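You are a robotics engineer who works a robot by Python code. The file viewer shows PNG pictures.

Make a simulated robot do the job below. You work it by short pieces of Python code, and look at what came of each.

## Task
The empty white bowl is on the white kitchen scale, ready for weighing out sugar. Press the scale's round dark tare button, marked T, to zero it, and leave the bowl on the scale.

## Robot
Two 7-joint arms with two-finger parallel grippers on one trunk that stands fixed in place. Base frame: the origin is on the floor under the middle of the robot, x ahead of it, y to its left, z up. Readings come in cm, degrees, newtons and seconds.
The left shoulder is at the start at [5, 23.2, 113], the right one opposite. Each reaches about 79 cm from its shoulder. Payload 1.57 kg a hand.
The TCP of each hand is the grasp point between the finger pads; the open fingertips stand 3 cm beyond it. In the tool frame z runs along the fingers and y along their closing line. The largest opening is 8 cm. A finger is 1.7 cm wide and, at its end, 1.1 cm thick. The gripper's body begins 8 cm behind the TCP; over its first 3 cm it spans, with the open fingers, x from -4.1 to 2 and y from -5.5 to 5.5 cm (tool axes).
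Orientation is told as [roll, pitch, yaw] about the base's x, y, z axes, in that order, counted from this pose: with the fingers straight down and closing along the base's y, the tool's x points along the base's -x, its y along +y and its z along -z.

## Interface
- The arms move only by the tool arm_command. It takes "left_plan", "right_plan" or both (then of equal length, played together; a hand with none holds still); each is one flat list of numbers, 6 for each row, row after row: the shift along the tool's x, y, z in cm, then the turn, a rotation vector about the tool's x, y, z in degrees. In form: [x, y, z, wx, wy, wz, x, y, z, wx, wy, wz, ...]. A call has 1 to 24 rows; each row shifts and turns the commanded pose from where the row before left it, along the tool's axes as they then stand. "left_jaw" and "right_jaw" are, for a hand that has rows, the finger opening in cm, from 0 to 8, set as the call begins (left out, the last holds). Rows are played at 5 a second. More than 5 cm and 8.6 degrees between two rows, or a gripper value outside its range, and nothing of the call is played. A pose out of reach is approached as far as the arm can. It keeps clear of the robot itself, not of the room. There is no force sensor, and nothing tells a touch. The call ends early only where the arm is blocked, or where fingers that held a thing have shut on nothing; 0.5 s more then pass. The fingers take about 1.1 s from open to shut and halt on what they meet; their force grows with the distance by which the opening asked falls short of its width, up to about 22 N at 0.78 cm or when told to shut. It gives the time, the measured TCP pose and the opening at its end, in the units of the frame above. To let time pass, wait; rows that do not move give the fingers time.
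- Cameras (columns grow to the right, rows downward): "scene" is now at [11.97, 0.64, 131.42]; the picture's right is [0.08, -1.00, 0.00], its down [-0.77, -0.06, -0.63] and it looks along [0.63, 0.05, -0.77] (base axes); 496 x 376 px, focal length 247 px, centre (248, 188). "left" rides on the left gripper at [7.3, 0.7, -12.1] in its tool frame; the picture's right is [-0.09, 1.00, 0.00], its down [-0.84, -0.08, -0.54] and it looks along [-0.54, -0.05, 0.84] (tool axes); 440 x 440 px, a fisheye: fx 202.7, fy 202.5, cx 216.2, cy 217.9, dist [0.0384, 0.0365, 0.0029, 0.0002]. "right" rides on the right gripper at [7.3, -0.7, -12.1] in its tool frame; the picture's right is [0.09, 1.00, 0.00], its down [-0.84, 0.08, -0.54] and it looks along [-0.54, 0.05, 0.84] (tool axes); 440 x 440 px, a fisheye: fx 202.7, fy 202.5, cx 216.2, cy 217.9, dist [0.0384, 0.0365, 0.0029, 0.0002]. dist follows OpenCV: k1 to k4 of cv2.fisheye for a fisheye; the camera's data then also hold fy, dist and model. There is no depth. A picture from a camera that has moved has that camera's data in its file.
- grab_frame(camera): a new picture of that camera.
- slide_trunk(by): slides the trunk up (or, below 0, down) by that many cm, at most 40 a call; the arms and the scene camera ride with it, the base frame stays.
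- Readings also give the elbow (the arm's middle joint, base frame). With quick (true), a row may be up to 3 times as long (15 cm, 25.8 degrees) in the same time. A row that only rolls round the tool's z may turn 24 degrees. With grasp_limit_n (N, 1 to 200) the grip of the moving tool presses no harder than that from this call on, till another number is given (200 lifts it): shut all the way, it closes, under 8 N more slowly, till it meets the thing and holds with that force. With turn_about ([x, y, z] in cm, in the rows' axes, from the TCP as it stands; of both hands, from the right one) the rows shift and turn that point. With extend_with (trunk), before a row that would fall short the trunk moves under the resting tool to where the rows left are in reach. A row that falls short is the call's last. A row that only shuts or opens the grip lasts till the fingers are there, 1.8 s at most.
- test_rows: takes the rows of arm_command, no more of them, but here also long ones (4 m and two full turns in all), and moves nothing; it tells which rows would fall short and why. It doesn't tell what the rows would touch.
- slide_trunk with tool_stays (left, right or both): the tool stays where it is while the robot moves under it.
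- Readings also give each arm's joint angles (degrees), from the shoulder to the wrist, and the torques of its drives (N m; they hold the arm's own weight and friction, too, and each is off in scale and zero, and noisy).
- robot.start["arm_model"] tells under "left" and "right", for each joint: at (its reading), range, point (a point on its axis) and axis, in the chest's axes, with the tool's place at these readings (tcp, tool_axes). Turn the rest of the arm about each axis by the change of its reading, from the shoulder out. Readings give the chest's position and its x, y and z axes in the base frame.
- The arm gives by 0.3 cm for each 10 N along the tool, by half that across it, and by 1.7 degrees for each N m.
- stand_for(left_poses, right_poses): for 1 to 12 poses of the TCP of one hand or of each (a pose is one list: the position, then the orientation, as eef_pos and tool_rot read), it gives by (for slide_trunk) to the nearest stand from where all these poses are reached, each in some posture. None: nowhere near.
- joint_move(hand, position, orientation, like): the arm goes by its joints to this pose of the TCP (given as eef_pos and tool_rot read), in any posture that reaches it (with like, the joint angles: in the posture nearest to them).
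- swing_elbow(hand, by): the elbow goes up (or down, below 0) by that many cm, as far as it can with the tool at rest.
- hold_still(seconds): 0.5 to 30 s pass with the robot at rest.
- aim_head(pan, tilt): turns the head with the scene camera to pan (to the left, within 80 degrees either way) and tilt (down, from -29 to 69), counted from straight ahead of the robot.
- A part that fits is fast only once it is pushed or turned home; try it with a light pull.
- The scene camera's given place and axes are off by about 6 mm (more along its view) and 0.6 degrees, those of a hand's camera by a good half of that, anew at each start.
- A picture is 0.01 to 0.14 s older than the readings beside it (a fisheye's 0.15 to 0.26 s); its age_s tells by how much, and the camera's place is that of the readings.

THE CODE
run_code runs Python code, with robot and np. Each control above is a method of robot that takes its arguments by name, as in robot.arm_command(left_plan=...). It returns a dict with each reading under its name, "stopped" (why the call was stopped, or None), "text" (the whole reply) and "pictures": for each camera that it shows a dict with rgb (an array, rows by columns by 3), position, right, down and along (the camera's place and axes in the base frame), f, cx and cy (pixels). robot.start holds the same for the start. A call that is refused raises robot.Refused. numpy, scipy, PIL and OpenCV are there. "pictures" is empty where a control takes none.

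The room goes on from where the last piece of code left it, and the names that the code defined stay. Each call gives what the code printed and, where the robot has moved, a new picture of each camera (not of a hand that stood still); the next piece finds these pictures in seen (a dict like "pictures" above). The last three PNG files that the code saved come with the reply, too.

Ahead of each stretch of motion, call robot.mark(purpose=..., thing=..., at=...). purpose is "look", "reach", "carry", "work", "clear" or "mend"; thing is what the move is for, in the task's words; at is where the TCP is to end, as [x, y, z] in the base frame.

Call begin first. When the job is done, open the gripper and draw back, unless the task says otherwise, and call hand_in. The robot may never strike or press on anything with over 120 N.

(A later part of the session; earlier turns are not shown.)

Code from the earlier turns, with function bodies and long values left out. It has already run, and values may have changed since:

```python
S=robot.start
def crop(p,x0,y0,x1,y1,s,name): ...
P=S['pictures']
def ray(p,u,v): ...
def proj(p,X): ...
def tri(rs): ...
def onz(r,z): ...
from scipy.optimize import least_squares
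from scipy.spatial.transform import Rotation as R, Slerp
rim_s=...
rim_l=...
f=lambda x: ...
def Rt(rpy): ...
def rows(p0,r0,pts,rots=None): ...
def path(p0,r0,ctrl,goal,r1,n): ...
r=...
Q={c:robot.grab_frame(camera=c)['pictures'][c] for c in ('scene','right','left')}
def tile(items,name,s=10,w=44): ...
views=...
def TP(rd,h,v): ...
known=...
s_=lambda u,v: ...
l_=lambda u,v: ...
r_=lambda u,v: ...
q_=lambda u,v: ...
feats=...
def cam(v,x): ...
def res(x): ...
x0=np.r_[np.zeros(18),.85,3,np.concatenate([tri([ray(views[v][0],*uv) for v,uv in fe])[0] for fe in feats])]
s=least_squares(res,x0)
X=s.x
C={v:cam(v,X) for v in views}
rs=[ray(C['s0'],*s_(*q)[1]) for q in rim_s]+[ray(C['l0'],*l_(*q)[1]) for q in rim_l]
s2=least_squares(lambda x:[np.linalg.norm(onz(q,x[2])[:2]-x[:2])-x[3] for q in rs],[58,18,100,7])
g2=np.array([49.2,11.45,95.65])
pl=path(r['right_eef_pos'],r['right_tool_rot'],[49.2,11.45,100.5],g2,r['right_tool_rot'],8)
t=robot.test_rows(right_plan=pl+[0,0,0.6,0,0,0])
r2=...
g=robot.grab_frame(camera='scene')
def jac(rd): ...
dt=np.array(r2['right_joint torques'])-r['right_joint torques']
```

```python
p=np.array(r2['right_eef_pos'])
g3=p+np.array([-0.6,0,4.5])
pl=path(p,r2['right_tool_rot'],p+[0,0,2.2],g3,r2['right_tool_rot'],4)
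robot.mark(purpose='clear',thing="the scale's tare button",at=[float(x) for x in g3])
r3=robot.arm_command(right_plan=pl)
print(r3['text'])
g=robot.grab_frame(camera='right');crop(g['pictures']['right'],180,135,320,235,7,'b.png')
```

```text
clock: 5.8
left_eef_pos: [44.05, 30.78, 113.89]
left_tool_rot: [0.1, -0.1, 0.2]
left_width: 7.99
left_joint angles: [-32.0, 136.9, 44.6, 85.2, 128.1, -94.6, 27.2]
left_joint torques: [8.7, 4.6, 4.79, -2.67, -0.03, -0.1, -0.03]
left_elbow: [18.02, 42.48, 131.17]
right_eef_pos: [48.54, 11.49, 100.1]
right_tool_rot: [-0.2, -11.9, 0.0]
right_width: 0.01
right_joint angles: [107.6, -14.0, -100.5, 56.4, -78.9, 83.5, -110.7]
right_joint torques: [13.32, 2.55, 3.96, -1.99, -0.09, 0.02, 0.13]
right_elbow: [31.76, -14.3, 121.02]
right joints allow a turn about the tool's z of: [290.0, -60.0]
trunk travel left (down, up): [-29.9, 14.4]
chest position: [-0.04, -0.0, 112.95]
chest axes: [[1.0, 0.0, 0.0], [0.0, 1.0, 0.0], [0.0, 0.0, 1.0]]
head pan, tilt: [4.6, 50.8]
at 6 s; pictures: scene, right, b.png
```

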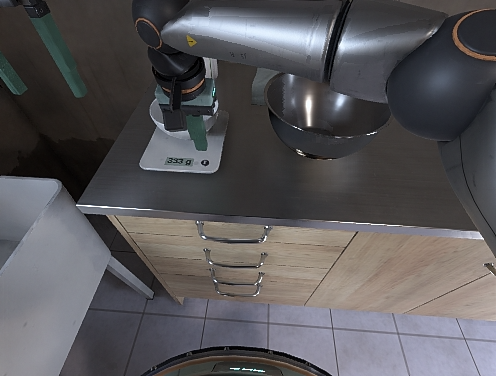

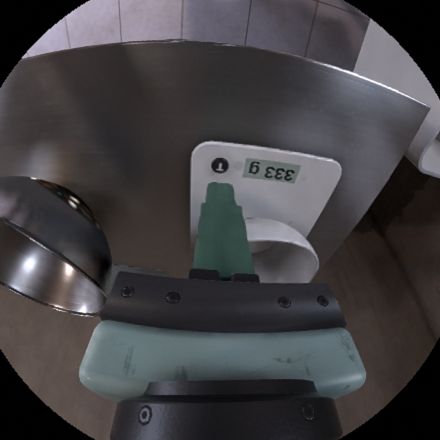

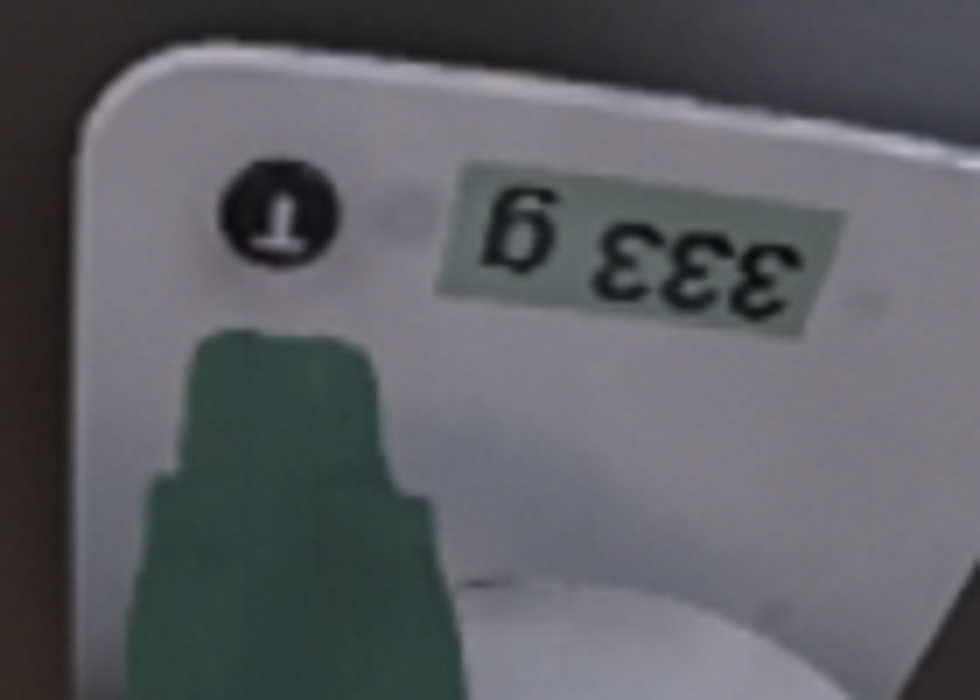

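```python
r4=robot.hold_still(seconds=1.0)
print(r4['right_eef_pos'],r4['right_tool_rot'],r4['right_joint torques'])
g=robot.grab_frame(camera='right');G=g['pictures']['right'];crop(G,180,135,320,235,7,'b.png')
tile([(Q['right'],210,162),(r2['pictures'].get('right',seen['right']),218,183),(G,220,165)],'c.png',s=14,w=32)
print(r2['pictures'].keys())
```

```text
[48.56, 11.48, 100.12] [-0.2, -11.9, -0.1] [12.8, 2.11, 3.58, -1.89, -0.13, 0.09, 0.07]
dict_keys([])
at 7 s; pictures: scene, b.png, c.png
```

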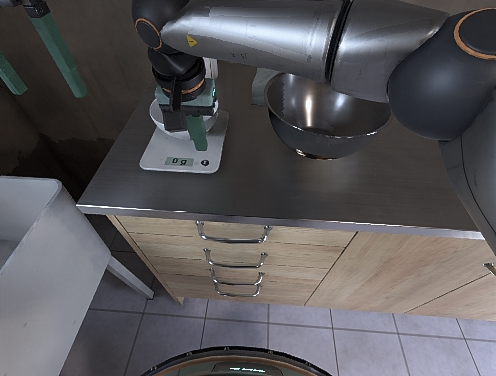

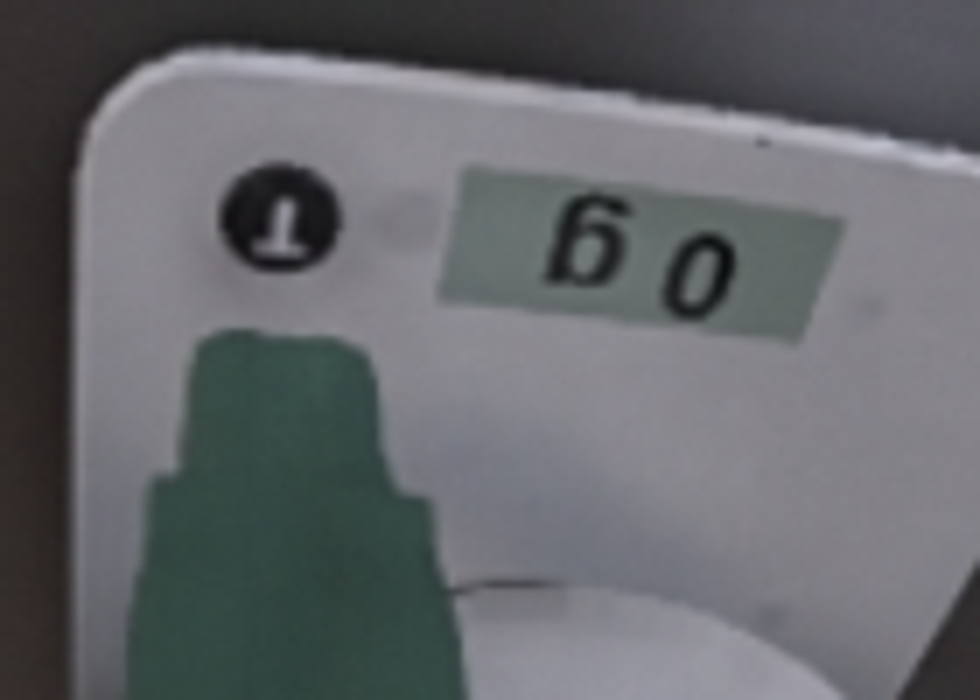

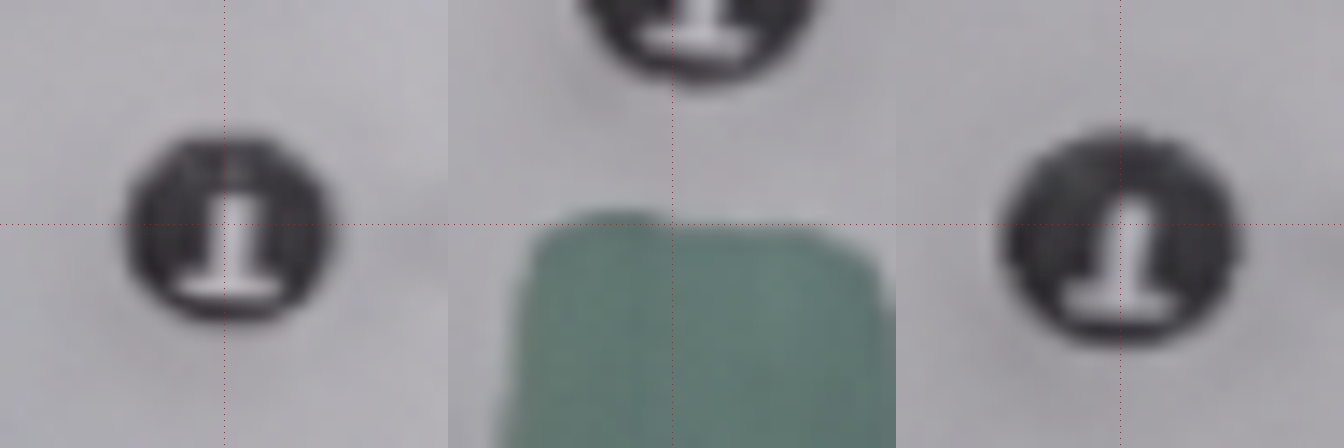

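```python
p=np.array(r4['right_eef_pos'])
g4=np.array([40.0,2.0,114.0])
pl=path(p,r4['right_tool_rot'],p+[-3,-2,8],g4,r4['right_tool_rot'],8)
t=robot.test_rows(right_plan=pl);print(t['text'])
if 'every row is in reach' in t['text']:
    robot.mark(purpose='clear',thing="the kitchen scale",at=[float(x) for x in g4])
    r5=robot.arm_command(right_plan=pl,right_jaw=8)
    print(r5['stopped'],r5['right_eef_pos'],r5['right_width'])
    g=robot.grab_frame(camera='scene');crop(g['pictures']['scene'],130,80,240,190,8,'a.png')
```

```text
every row is in reach
None [39.92, 1.84, 114.1] 7.98
at 9 s; pictures: scene, right, a.png
```

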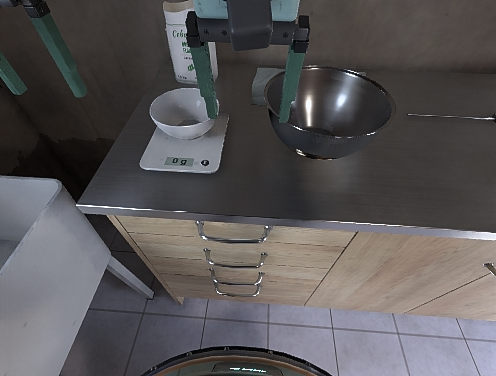

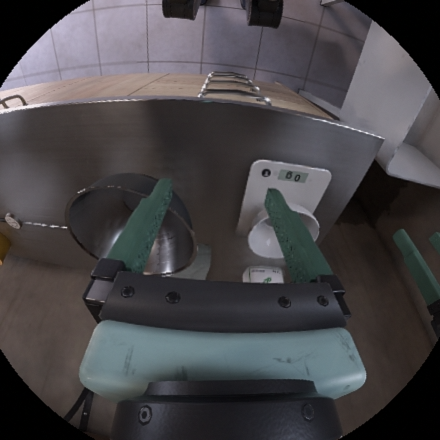

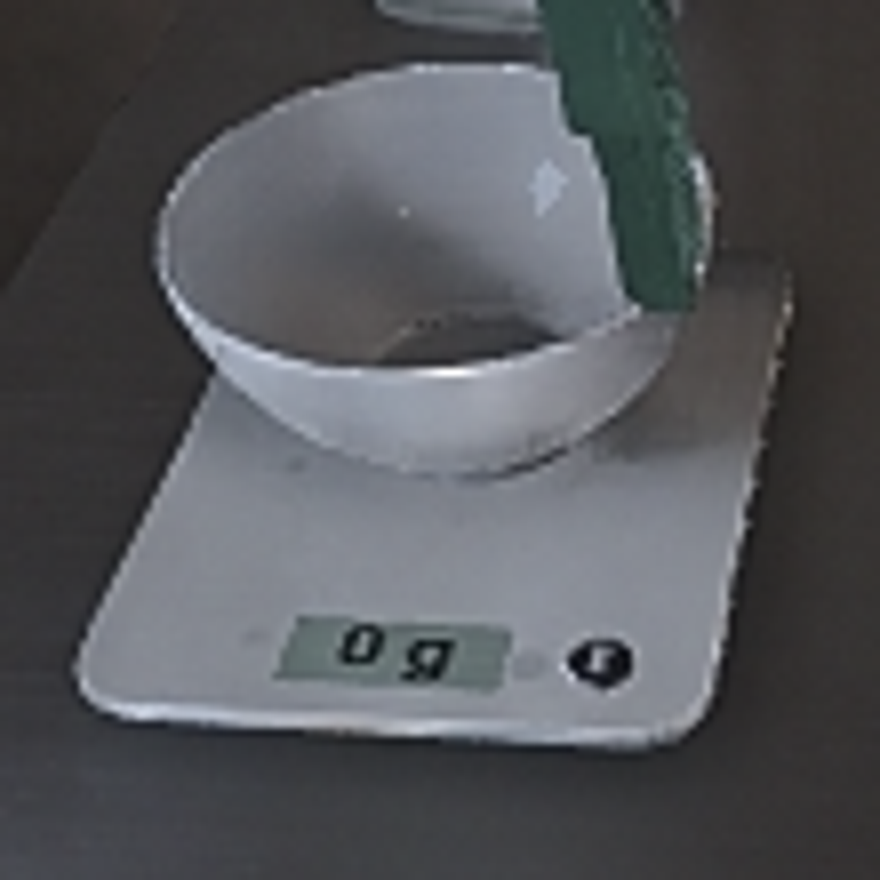

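Request:
hand_in()

```text
Handed in.
```

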